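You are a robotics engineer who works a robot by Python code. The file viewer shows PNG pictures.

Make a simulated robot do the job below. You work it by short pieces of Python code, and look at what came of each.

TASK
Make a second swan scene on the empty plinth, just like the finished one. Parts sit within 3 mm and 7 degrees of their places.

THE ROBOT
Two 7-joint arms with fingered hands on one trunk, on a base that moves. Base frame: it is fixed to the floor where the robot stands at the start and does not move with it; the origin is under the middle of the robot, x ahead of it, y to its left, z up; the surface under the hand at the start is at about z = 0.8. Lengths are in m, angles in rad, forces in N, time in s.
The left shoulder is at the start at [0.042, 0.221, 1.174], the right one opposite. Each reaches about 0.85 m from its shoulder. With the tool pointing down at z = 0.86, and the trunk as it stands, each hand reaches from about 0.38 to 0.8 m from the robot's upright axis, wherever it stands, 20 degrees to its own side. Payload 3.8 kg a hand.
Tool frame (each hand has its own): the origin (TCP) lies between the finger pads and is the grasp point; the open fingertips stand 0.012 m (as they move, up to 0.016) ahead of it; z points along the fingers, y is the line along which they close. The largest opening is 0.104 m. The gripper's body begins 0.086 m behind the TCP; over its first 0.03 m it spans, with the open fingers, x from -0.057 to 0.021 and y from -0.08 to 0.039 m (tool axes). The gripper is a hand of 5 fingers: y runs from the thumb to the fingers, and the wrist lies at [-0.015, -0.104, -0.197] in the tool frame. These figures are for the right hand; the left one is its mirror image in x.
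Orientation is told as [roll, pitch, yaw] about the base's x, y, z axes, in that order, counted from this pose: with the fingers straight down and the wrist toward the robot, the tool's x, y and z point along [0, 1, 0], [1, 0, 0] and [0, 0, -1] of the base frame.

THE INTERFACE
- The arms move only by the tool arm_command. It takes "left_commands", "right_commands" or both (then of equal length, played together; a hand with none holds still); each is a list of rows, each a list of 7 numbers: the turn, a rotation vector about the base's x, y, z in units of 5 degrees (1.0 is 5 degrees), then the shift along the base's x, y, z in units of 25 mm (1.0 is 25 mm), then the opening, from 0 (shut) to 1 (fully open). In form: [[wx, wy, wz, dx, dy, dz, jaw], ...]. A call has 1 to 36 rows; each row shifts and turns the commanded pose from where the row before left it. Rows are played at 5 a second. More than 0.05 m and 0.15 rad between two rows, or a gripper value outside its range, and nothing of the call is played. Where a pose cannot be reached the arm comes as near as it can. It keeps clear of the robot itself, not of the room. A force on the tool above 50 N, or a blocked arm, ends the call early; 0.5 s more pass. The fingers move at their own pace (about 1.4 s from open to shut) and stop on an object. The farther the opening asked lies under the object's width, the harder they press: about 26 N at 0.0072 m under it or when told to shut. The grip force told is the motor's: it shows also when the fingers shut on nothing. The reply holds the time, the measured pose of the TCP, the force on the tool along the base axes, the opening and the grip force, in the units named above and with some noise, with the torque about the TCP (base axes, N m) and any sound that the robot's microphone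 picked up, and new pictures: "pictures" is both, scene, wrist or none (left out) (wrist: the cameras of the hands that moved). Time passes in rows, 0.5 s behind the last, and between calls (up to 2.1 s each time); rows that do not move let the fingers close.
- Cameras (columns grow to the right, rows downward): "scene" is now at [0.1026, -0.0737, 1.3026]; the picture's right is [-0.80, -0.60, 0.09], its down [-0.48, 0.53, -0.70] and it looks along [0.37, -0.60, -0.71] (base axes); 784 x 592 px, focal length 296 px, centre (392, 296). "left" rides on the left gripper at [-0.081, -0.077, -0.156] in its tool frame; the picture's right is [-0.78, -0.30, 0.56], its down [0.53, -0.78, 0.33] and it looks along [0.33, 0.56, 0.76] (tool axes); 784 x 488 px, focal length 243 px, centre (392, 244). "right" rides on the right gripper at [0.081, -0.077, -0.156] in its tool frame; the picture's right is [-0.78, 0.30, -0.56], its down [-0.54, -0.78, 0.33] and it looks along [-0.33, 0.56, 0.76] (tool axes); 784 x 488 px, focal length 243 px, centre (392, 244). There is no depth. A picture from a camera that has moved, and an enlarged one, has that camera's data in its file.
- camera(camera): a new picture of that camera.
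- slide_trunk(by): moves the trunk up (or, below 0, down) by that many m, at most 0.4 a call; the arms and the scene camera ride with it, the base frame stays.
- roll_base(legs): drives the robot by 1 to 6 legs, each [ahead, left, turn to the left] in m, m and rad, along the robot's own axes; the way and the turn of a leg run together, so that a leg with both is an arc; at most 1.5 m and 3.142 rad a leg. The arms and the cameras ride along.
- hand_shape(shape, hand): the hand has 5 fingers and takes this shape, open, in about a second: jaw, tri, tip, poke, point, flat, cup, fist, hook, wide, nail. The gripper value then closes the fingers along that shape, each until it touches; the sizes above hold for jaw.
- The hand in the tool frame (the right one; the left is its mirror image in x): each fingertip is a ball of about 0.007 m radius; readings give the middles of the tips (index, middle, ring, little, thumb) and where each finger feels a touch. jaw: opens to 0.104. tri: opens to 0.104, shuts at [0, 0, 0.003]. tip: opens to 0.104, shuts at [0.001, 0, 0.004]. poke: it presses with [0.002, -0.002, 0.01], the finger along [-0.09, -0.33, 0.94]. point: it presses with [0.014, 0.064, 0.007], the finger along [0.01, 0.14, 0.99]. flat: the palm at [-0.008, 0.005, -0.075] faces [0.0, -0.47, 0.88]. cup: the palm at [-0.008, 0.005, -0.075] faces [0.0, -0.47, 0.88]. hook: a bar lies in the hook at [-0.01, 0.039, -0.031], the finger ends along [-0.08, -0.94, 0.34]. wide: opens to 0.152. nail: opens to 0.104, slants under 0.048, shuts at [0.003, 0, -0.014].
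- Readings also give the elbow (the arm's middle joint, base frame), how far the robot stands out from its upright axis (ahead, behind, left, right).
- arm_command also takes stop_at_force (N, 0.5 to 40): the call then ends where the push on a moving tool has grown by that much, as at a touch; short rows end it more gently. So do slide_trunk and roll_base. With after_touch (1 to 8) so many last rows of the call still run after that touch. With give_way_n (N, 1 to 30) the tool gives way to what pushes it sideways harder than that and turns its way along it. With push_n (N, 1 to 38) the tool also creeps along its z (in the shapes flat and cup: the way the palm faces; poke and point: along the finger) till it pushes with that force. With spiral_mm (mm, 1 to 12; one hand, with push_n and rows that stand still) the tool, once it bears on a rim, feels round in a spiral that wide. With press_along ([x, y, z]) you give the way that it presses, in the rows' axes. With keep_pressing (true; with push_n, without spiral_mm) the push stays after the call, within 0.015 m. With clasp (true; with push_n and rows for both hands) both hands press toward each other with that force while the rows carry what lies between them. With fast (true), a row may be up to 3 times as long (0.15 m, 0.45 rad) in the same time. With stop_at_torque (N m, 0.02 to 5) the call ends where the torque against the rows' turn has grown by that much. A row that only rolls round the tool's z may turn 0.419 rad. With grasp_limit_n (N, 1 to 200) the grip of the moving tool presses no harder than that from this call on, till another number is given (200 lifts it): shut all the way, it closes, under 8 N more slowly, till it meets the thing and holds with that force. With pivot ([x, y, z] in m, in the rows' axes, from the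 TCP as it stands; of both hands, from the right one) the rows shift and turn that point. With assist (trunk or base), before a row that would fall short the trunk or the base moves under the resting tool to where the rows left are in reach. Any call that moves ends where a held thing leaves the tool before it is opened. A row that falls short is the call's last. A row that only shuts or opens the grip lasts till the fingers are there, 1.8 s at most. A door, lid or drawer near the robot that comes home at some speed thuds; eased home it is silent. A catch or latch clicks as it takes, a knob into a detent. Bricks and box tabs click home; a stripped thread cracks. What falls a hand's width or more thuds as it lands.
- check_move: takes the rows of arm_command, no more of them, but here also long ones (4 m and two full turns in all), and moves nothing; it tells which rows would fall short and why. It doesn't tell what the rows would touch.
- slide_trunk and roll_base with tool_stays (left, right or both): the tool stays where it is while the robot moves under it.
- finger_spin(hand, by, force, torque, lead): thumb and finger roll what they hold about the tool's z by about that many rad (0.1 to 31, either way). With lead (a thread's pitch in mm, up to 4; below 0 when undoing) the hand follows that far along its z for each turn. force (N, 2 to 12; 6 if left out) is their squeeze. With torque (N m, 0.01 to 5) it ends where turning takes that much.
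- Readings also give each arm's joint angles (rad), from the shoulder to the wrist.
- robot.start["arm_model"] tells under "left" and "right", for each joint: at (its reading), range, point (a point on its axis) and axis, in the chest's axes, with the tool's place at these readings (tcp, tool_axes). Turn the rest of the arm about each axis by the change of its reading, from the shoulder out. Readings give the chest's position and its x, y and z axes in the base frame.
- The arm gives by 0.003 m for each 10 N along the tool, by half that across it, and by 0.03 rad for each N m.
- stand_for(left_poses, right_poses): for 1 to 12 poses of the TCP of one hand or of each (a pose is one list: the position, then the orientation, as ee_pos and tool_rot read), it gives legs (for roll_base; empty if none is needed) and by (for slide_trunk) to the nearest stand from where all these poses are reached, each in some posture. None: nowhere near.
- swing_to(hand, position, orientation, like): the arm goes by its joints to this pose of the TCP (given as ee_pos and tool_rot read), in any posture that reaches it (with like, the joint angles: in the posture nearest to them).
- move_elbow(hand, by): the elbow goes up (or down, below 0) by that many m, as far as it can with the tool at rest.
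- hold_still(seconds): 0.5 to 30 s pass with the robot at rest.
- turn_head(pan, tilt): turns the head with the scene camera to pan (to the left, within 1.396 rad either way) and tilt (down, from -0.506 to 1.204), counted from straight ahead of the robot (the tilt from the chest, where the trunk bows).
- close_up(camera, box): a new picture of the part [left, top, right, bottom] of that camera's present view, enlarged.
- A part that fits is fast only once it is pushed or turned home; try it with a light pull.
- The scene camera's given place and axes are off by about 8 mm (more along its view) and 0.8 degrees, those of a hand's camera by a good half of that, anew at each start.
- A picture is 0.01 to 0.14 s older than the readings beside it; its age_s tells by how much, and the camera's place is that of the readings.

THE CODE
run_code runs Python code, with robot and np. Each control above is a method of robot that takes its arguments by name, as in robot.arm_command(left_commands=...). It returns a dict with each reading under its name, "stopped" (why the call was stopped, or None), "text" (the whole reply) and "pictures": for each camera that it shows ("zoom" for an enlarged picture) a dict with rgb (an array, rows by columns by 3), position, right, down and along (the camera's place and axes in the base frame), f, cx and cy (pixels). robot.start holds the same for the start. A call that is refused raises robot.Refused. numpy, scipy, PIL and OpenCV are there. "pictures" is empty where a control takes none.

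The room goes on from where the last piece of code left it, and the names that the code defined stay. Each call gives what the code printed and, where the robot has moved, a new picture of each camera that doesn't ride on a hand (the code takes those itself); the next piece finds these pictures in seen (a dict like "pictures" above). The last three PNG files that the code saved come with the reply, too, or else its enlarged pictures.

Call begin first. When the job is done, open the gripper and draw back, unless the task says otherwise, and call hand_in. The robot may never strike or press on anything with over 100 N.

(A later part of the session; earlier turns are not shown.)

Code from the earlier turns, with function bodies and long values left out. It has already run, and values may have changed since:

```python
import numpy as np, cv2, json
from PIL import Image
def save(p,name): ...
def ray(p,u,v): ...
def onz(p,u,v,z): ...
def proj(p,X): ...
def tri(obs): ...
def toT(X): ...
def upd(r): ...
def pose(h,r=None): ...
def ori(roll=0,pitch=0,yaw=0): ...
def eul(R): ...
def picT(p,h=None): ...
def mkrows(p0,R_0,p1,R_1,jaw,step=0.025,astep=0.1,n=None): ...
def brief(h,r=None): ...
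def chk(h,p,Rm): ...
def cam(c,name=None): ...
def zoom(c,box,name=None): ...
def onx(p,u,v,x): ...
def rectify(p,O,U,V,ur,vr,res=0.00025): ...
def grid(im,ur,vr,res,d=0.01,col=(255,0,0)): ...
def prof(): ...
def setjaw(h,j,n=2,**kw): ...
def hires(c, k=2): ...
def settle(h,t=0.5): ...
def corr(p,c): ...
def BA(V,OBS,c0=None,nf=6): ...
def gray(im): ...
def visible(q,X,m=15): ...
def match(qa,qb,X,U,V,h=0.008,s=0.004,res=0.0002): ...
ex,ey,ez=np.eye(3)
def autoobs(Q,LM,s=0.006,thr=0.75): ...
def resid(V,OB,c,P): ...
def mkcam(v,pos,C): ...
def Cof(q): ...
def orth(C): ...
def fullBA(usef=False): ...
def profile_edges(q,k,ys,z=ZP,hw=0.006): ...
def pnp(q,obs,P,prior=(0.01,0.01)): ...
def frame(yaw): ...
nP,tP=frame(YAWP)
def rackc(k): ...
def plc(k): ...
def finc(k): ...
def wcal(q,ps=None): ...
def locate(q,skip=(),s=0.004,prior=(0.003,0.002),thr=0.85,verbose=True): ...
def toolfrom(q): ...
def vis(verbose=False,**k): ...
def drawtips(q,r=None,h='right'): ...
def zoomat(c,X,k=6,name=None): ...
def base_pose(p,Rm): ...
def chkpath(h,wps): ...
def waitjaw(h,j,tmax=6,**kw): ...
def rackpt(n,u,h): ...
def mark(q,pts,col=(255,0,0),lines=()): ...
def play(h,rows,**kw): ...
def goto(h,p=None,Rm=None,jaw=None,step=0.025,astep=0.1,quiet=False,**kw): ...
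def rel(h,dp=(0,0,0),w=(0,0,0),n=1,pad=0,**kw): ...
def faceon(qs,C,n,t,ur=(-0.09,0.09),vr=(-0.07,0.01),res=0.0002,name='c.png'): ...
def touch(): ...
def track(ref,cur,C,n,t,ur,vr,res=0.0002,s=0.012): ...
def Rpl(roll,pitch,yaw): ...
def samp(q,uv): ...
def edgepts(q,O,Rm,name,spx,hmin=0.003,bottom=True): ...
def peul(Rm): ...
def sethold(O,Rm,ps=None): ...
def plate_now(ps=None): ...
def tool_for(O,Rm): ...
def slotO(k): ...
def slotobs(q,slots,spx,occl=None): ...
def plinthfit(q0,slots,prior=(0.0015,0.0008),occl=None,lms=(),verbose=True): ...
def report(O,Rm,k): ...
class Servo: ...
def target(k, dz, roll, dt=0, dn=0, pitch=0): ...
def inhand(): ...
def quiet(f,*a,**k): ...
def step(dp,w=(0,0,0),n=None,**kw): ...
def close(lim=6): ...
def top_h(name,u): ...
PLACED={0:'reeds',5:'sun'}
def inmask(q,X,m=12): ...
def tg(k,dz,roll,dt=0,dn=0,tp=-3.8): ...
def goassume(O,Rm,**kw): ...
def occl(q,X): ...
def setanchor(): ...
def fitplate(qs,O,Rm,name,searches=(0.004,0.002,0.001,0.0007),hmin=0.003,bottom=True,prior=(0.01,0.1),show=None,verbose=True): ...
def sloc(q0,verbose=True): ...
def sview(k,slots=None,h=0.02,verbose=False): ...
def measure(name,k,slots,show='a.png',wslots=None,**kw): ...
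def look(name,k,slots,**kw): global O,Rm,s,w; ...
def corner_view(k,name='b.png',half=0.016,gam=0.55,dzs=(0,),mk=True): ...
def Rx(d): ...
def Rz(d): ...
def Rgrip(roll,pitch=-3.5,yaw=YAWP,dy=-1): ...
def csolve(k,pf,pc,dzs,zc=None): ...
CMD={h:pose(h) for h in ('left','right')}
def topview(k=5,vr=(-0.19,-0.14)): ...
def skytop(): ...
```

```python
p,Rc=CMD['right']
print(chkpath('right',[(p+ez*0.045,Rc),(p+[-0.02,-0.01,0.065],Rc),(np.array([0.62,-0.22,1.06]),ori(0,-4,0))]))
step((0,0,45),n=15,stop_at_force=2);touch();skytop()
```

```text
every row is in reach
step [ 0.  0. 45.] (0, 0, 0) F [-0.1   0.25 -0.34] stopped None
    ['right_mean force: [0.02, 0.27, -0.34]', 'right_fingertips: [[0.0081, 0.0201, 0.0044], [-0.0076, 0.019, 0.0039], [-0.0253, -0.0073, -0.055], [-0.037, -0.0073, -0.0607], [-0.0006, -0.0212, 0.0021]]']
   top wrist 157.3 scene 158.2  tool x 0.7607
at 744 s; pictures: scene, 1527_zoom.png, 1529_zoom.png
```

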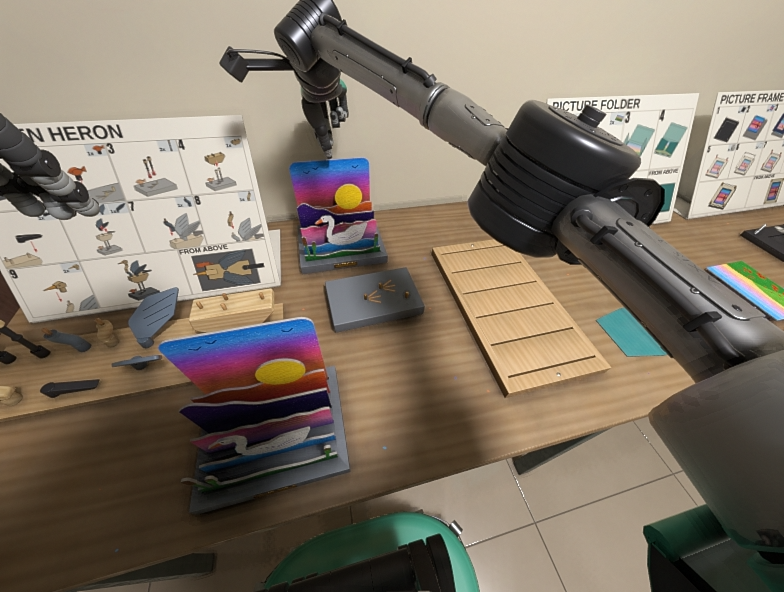

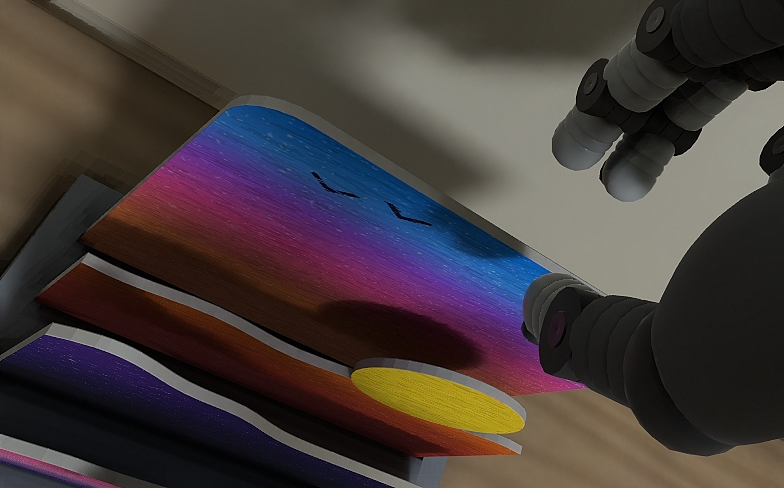

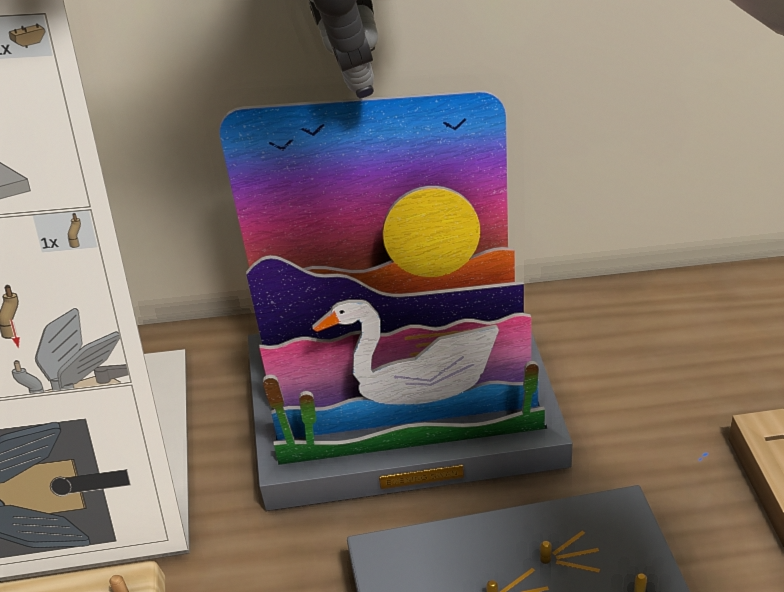

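```python
PLACED[5]='sky'
goto('right',p+[-0.02,-0.01,0.068],Rc,step=0.005,stop_at_force=3)
goto('right',np.array([0.60,-0.12,1.04]),ori(-5,-8,0),step=0.01,stop_at_force=4)
w=zoomat('right',plc(2.5)+ez*0.06,2.2,'b.png')
s=sloc(zoomat('scene',plc(2)+ez*0.05,4.0,'a.png'))
print(w['position'],s['position'])
```

```text
right p [ 0.7426 -0.0688  1.0299] rpy [-7.33 -7.16  0.52] F [ 0.1  0.5 -1.1] Tq [-0.03 -0.03  0.  ] gap 0.0219 grip 0.1 stopped: None
right p [ 0.5998 -0.1194  1.0379] rpy [-4.87 -8.31  0.23] F [-0.  -0.4  0.6] Tq [ 0.03 -0.02  0.01] gap 0.0219 grip 0.0 stopped: None
 sloc ['fl', 'fr', 'nl', 'nr', 'A3', 'B1', 'B2', 'B3', 'hbl', 'hbr', 'card'] c [-0.23 -0.53  0.16  0.17 -0.24  0.49] err px 0.1 0.62
[ 0.5125 -0.0295  1.1638] [ 0.1561 -0.036   1.2504]
at 752 s; pictures: scene, b.png, a.png
```

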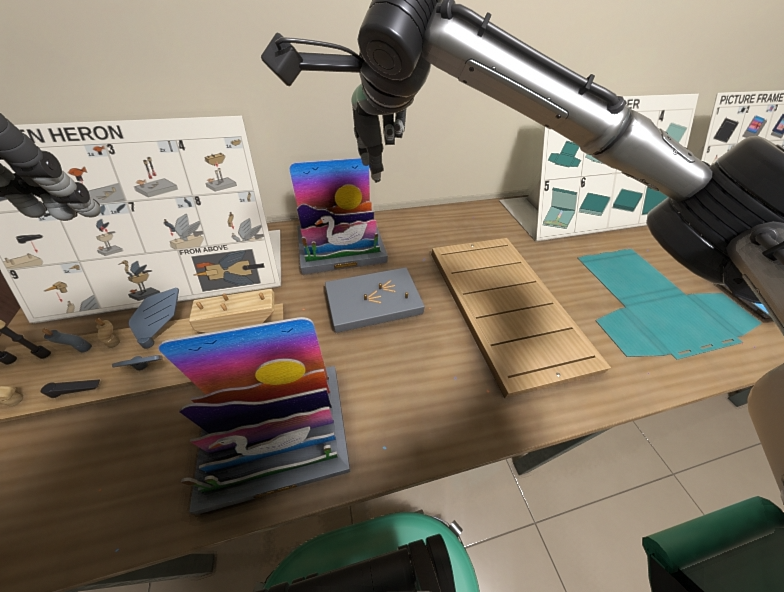

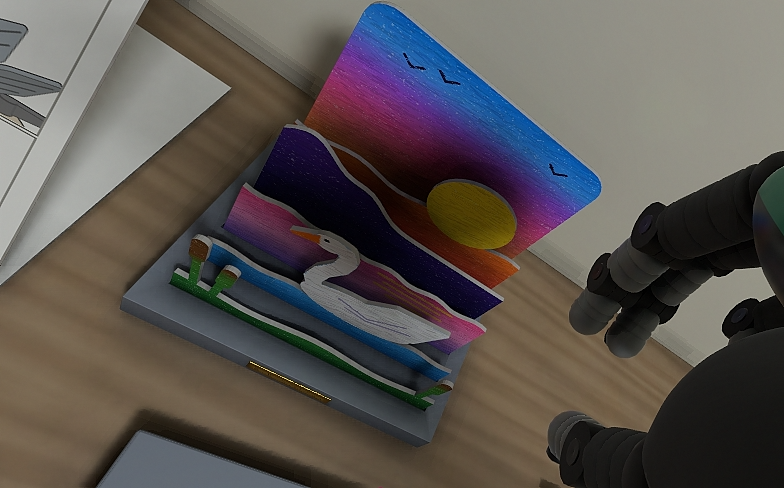

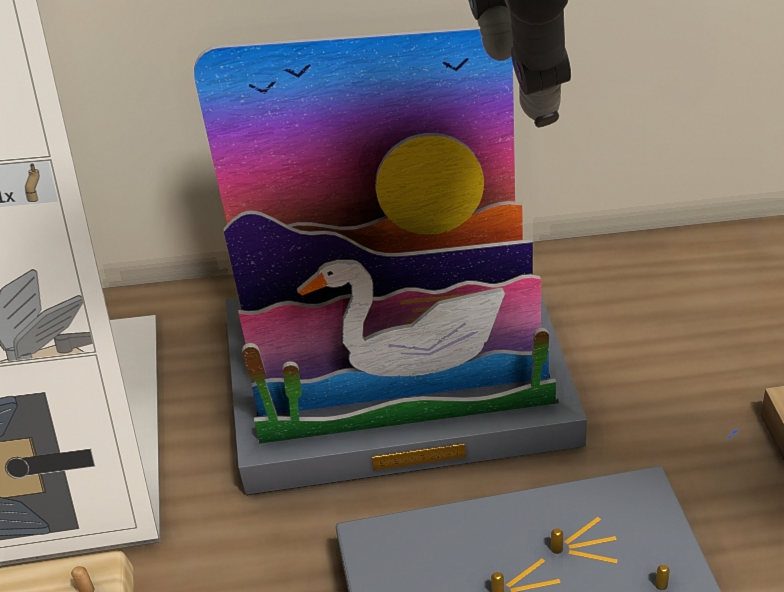

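```python
m=zoomat('scene',finc(2)+ez*0.05,2.2)
nF=Rz(0.8)@ex;tF=Rz(0.8)@ey
VR={0:(-0.07,0.005),1:(-0.095,0.005),2:(-0.065,-0.02),3:(-0.10,-0.045),4:(-0.125,-0.05),5:(-0.17,-0.115)}
def trio(k):
    return np.hstack([faceon([q],C,n,t,vr=VR[k],res=0.00033,name=None) for q,C,n,t in ((s,plc(k),nP,tP),(w,plc(k),nP,tP),(m,finc(k),nF,tF))])
Image.fromarray(np.vstack([trio(k) for k in (0,1,2)])).save('a.png')
Image.fromarray(np.vstack([trio(k) for k in (3,4,5)])).save('b.png')
Image.fromarray(m['rgb']).save('c.png')
```

```text
at 752 s; pictures: a.png, b.png, c.png
```

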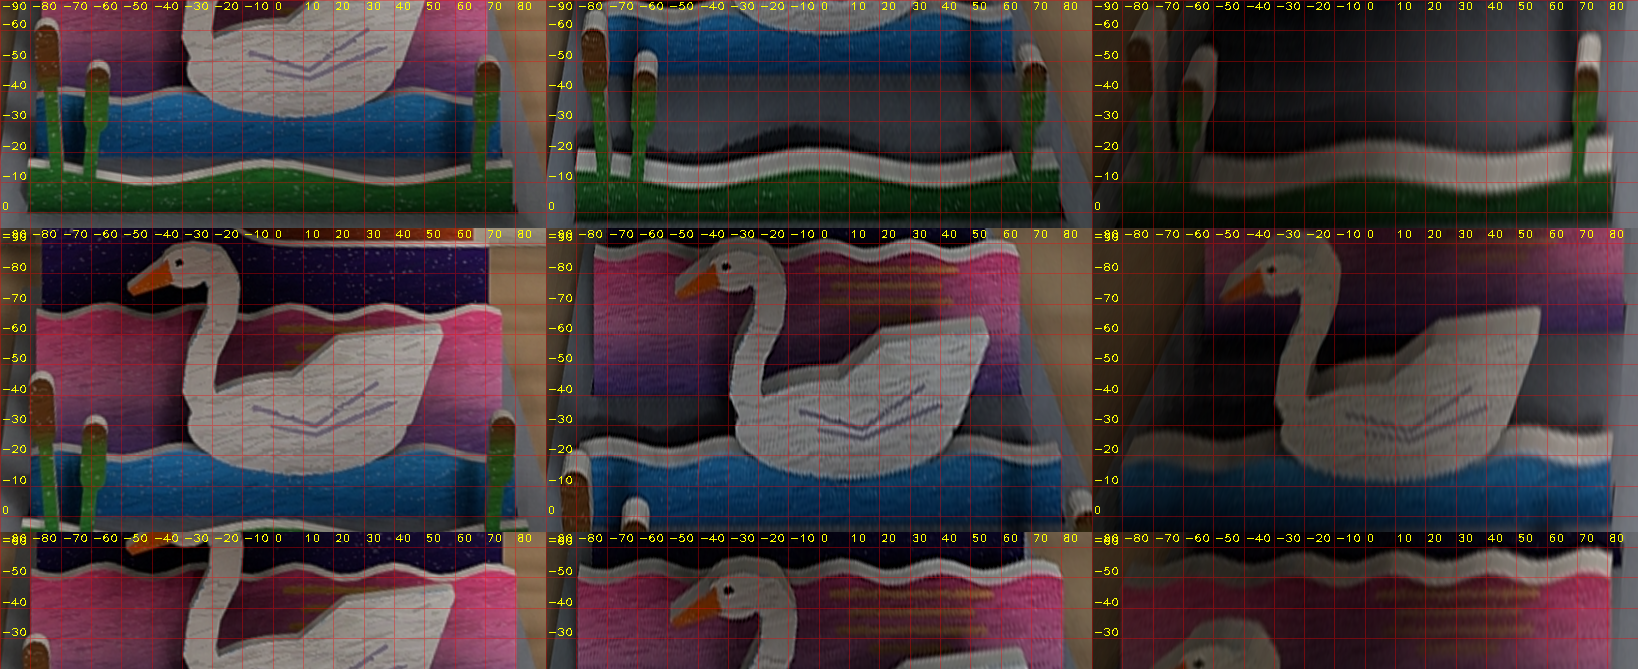

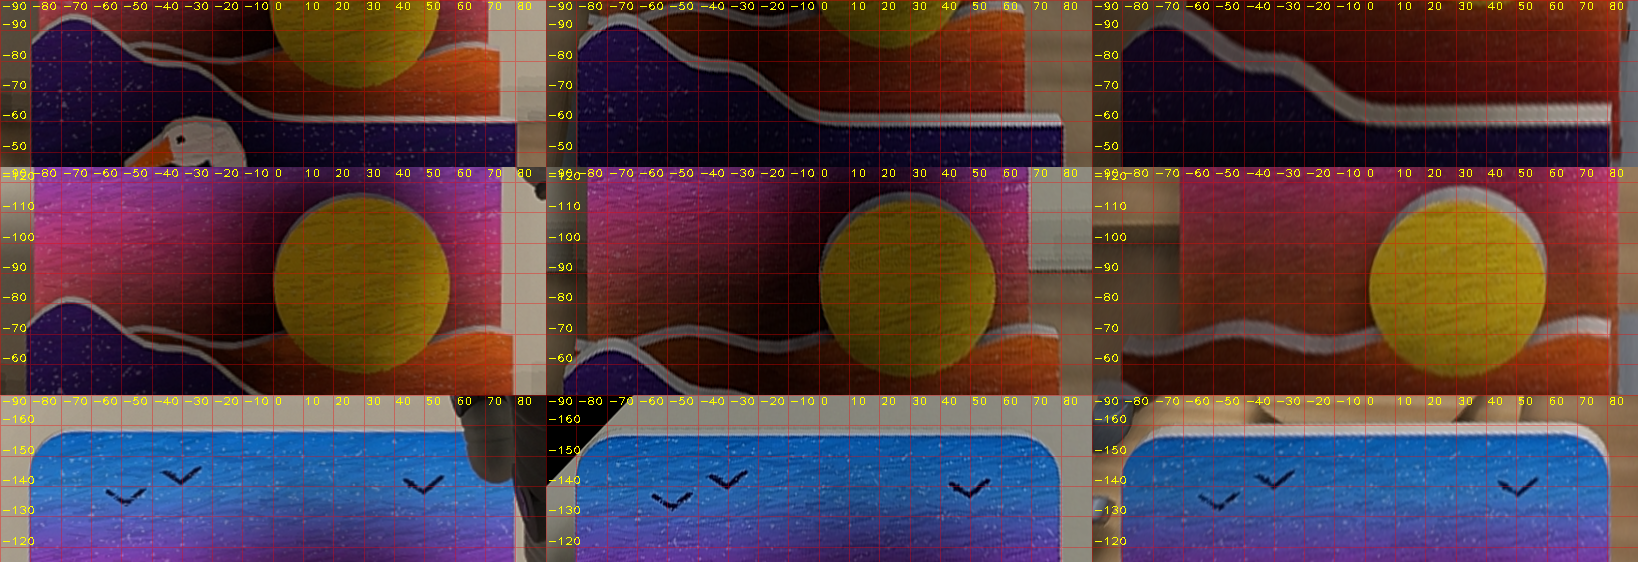

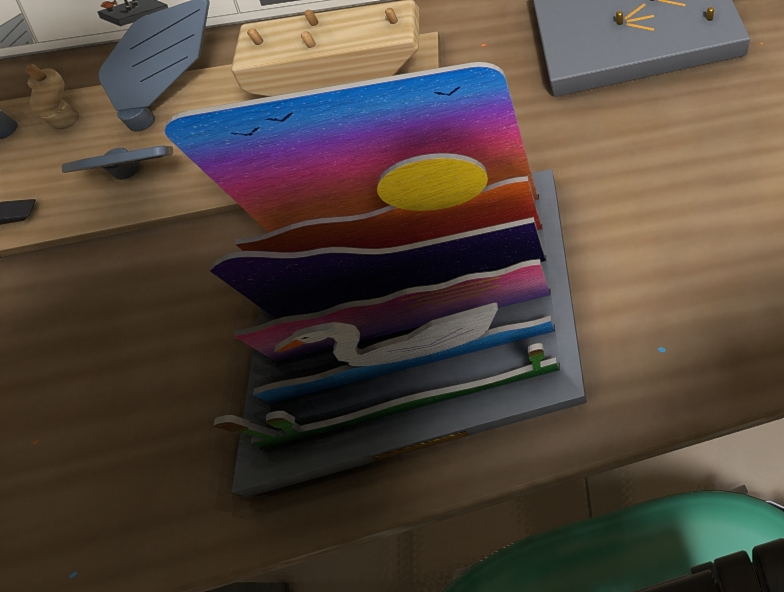

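```python
print(chkpath('right',[(np.array([0.47,-0.25,1.07]),ori(0,-5,0))]))
goto('right',np.array([0.47,-0.25,1.07]),ori(0,-5,0),step=0.012,stop_at_force=5)
waitjaw('right',1.0)
robot.hold_still(seconds=3)
s=sloc(zoomat('scene',plc(2)+ez*0.05,4.0,'a.png'))
faceon([s],plc(5),nP,tP,vr=(-0.175,-0.10),res=0.00016)
Image.fromarray(robot.start['pictures']['scene']['rgb']).save('b.png')
brief('right')
```

```text
every row is in reach
right p [ 0.4682 -0.2491  1.0688] rpy [ 0.23 -5.04  0.17] F [0.9 0.8 0.3] Tq [ 0.01 -0.02 -0.01] gap 0.0219 grip 0.0 stopped: None
gap 0.098 grip 0.0 tips [[9.1, 57.0, 3.2], [-9.3, 59.0, 3.9], [-25.3, -7.3, -55.0], [-37.0, -7.3, -60.7], [0.7, -59.7, 2.2]]
 sloc ['fl', 'fr', 'nl', 'nr', 'A3', 'B1', 'B2', 'B3', 'hbl', 'card'] c [-0.14 -0.73 -0.12  0.35 -0.19  0.36] err px 0.09 0.68
right p [ 0.4683 -0.249   1.0688] rpy [ 0.11 -5.04  0.17] F [ 0.1  0.2 -0.1] Tq [0.01 0.   0.02] gap 0.098 grip 0.0 stopped: None
at 769 s; pictures: scene, a.png, c.png, b.png
```

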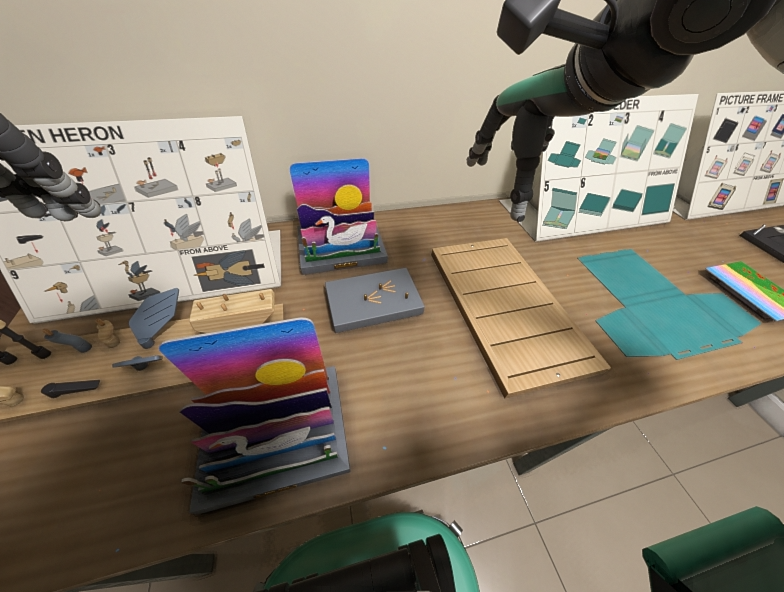

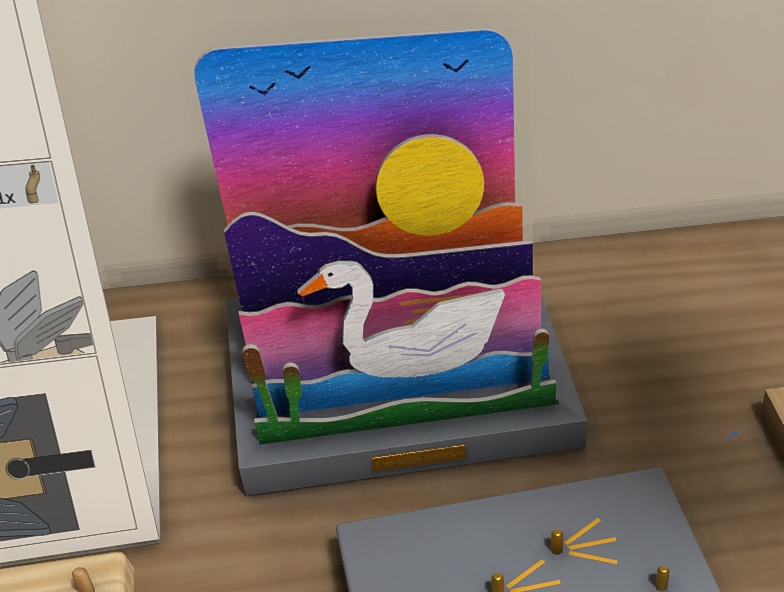

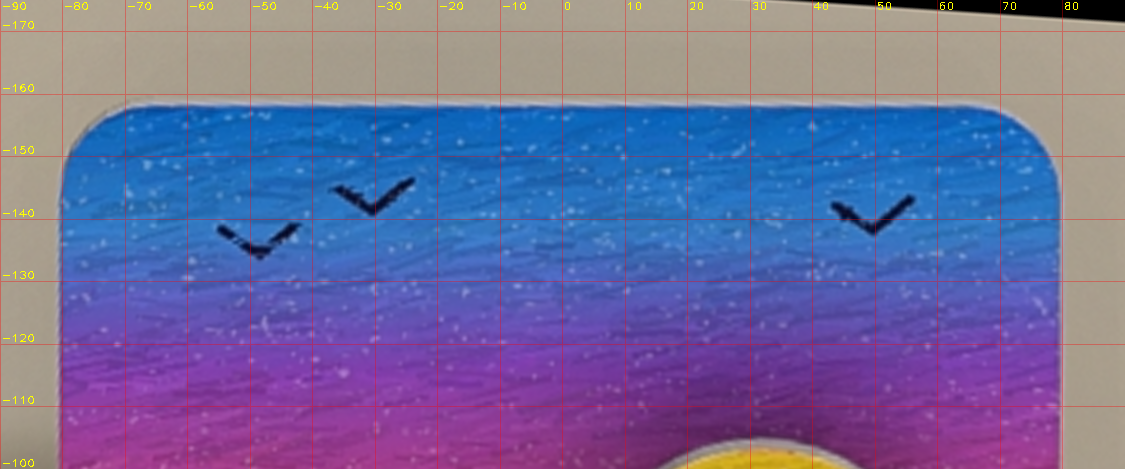

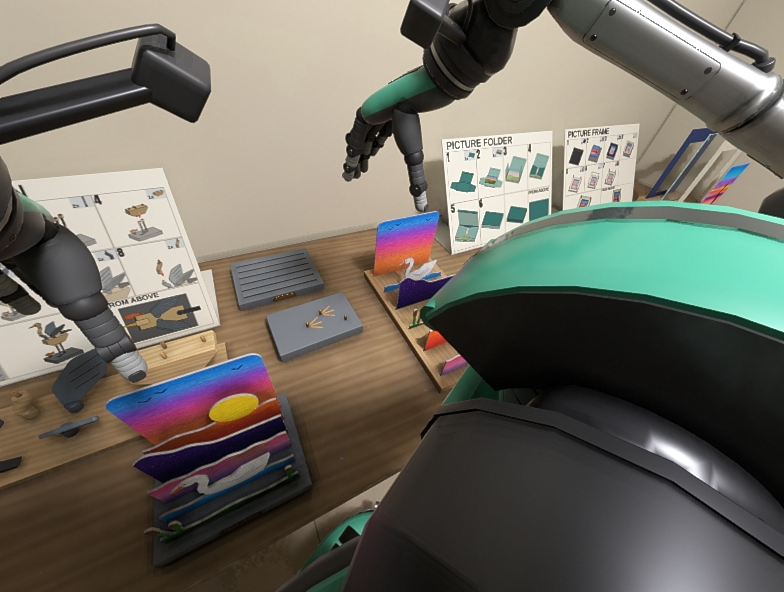

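Request:
hand_in()

```text
Handed in.
```

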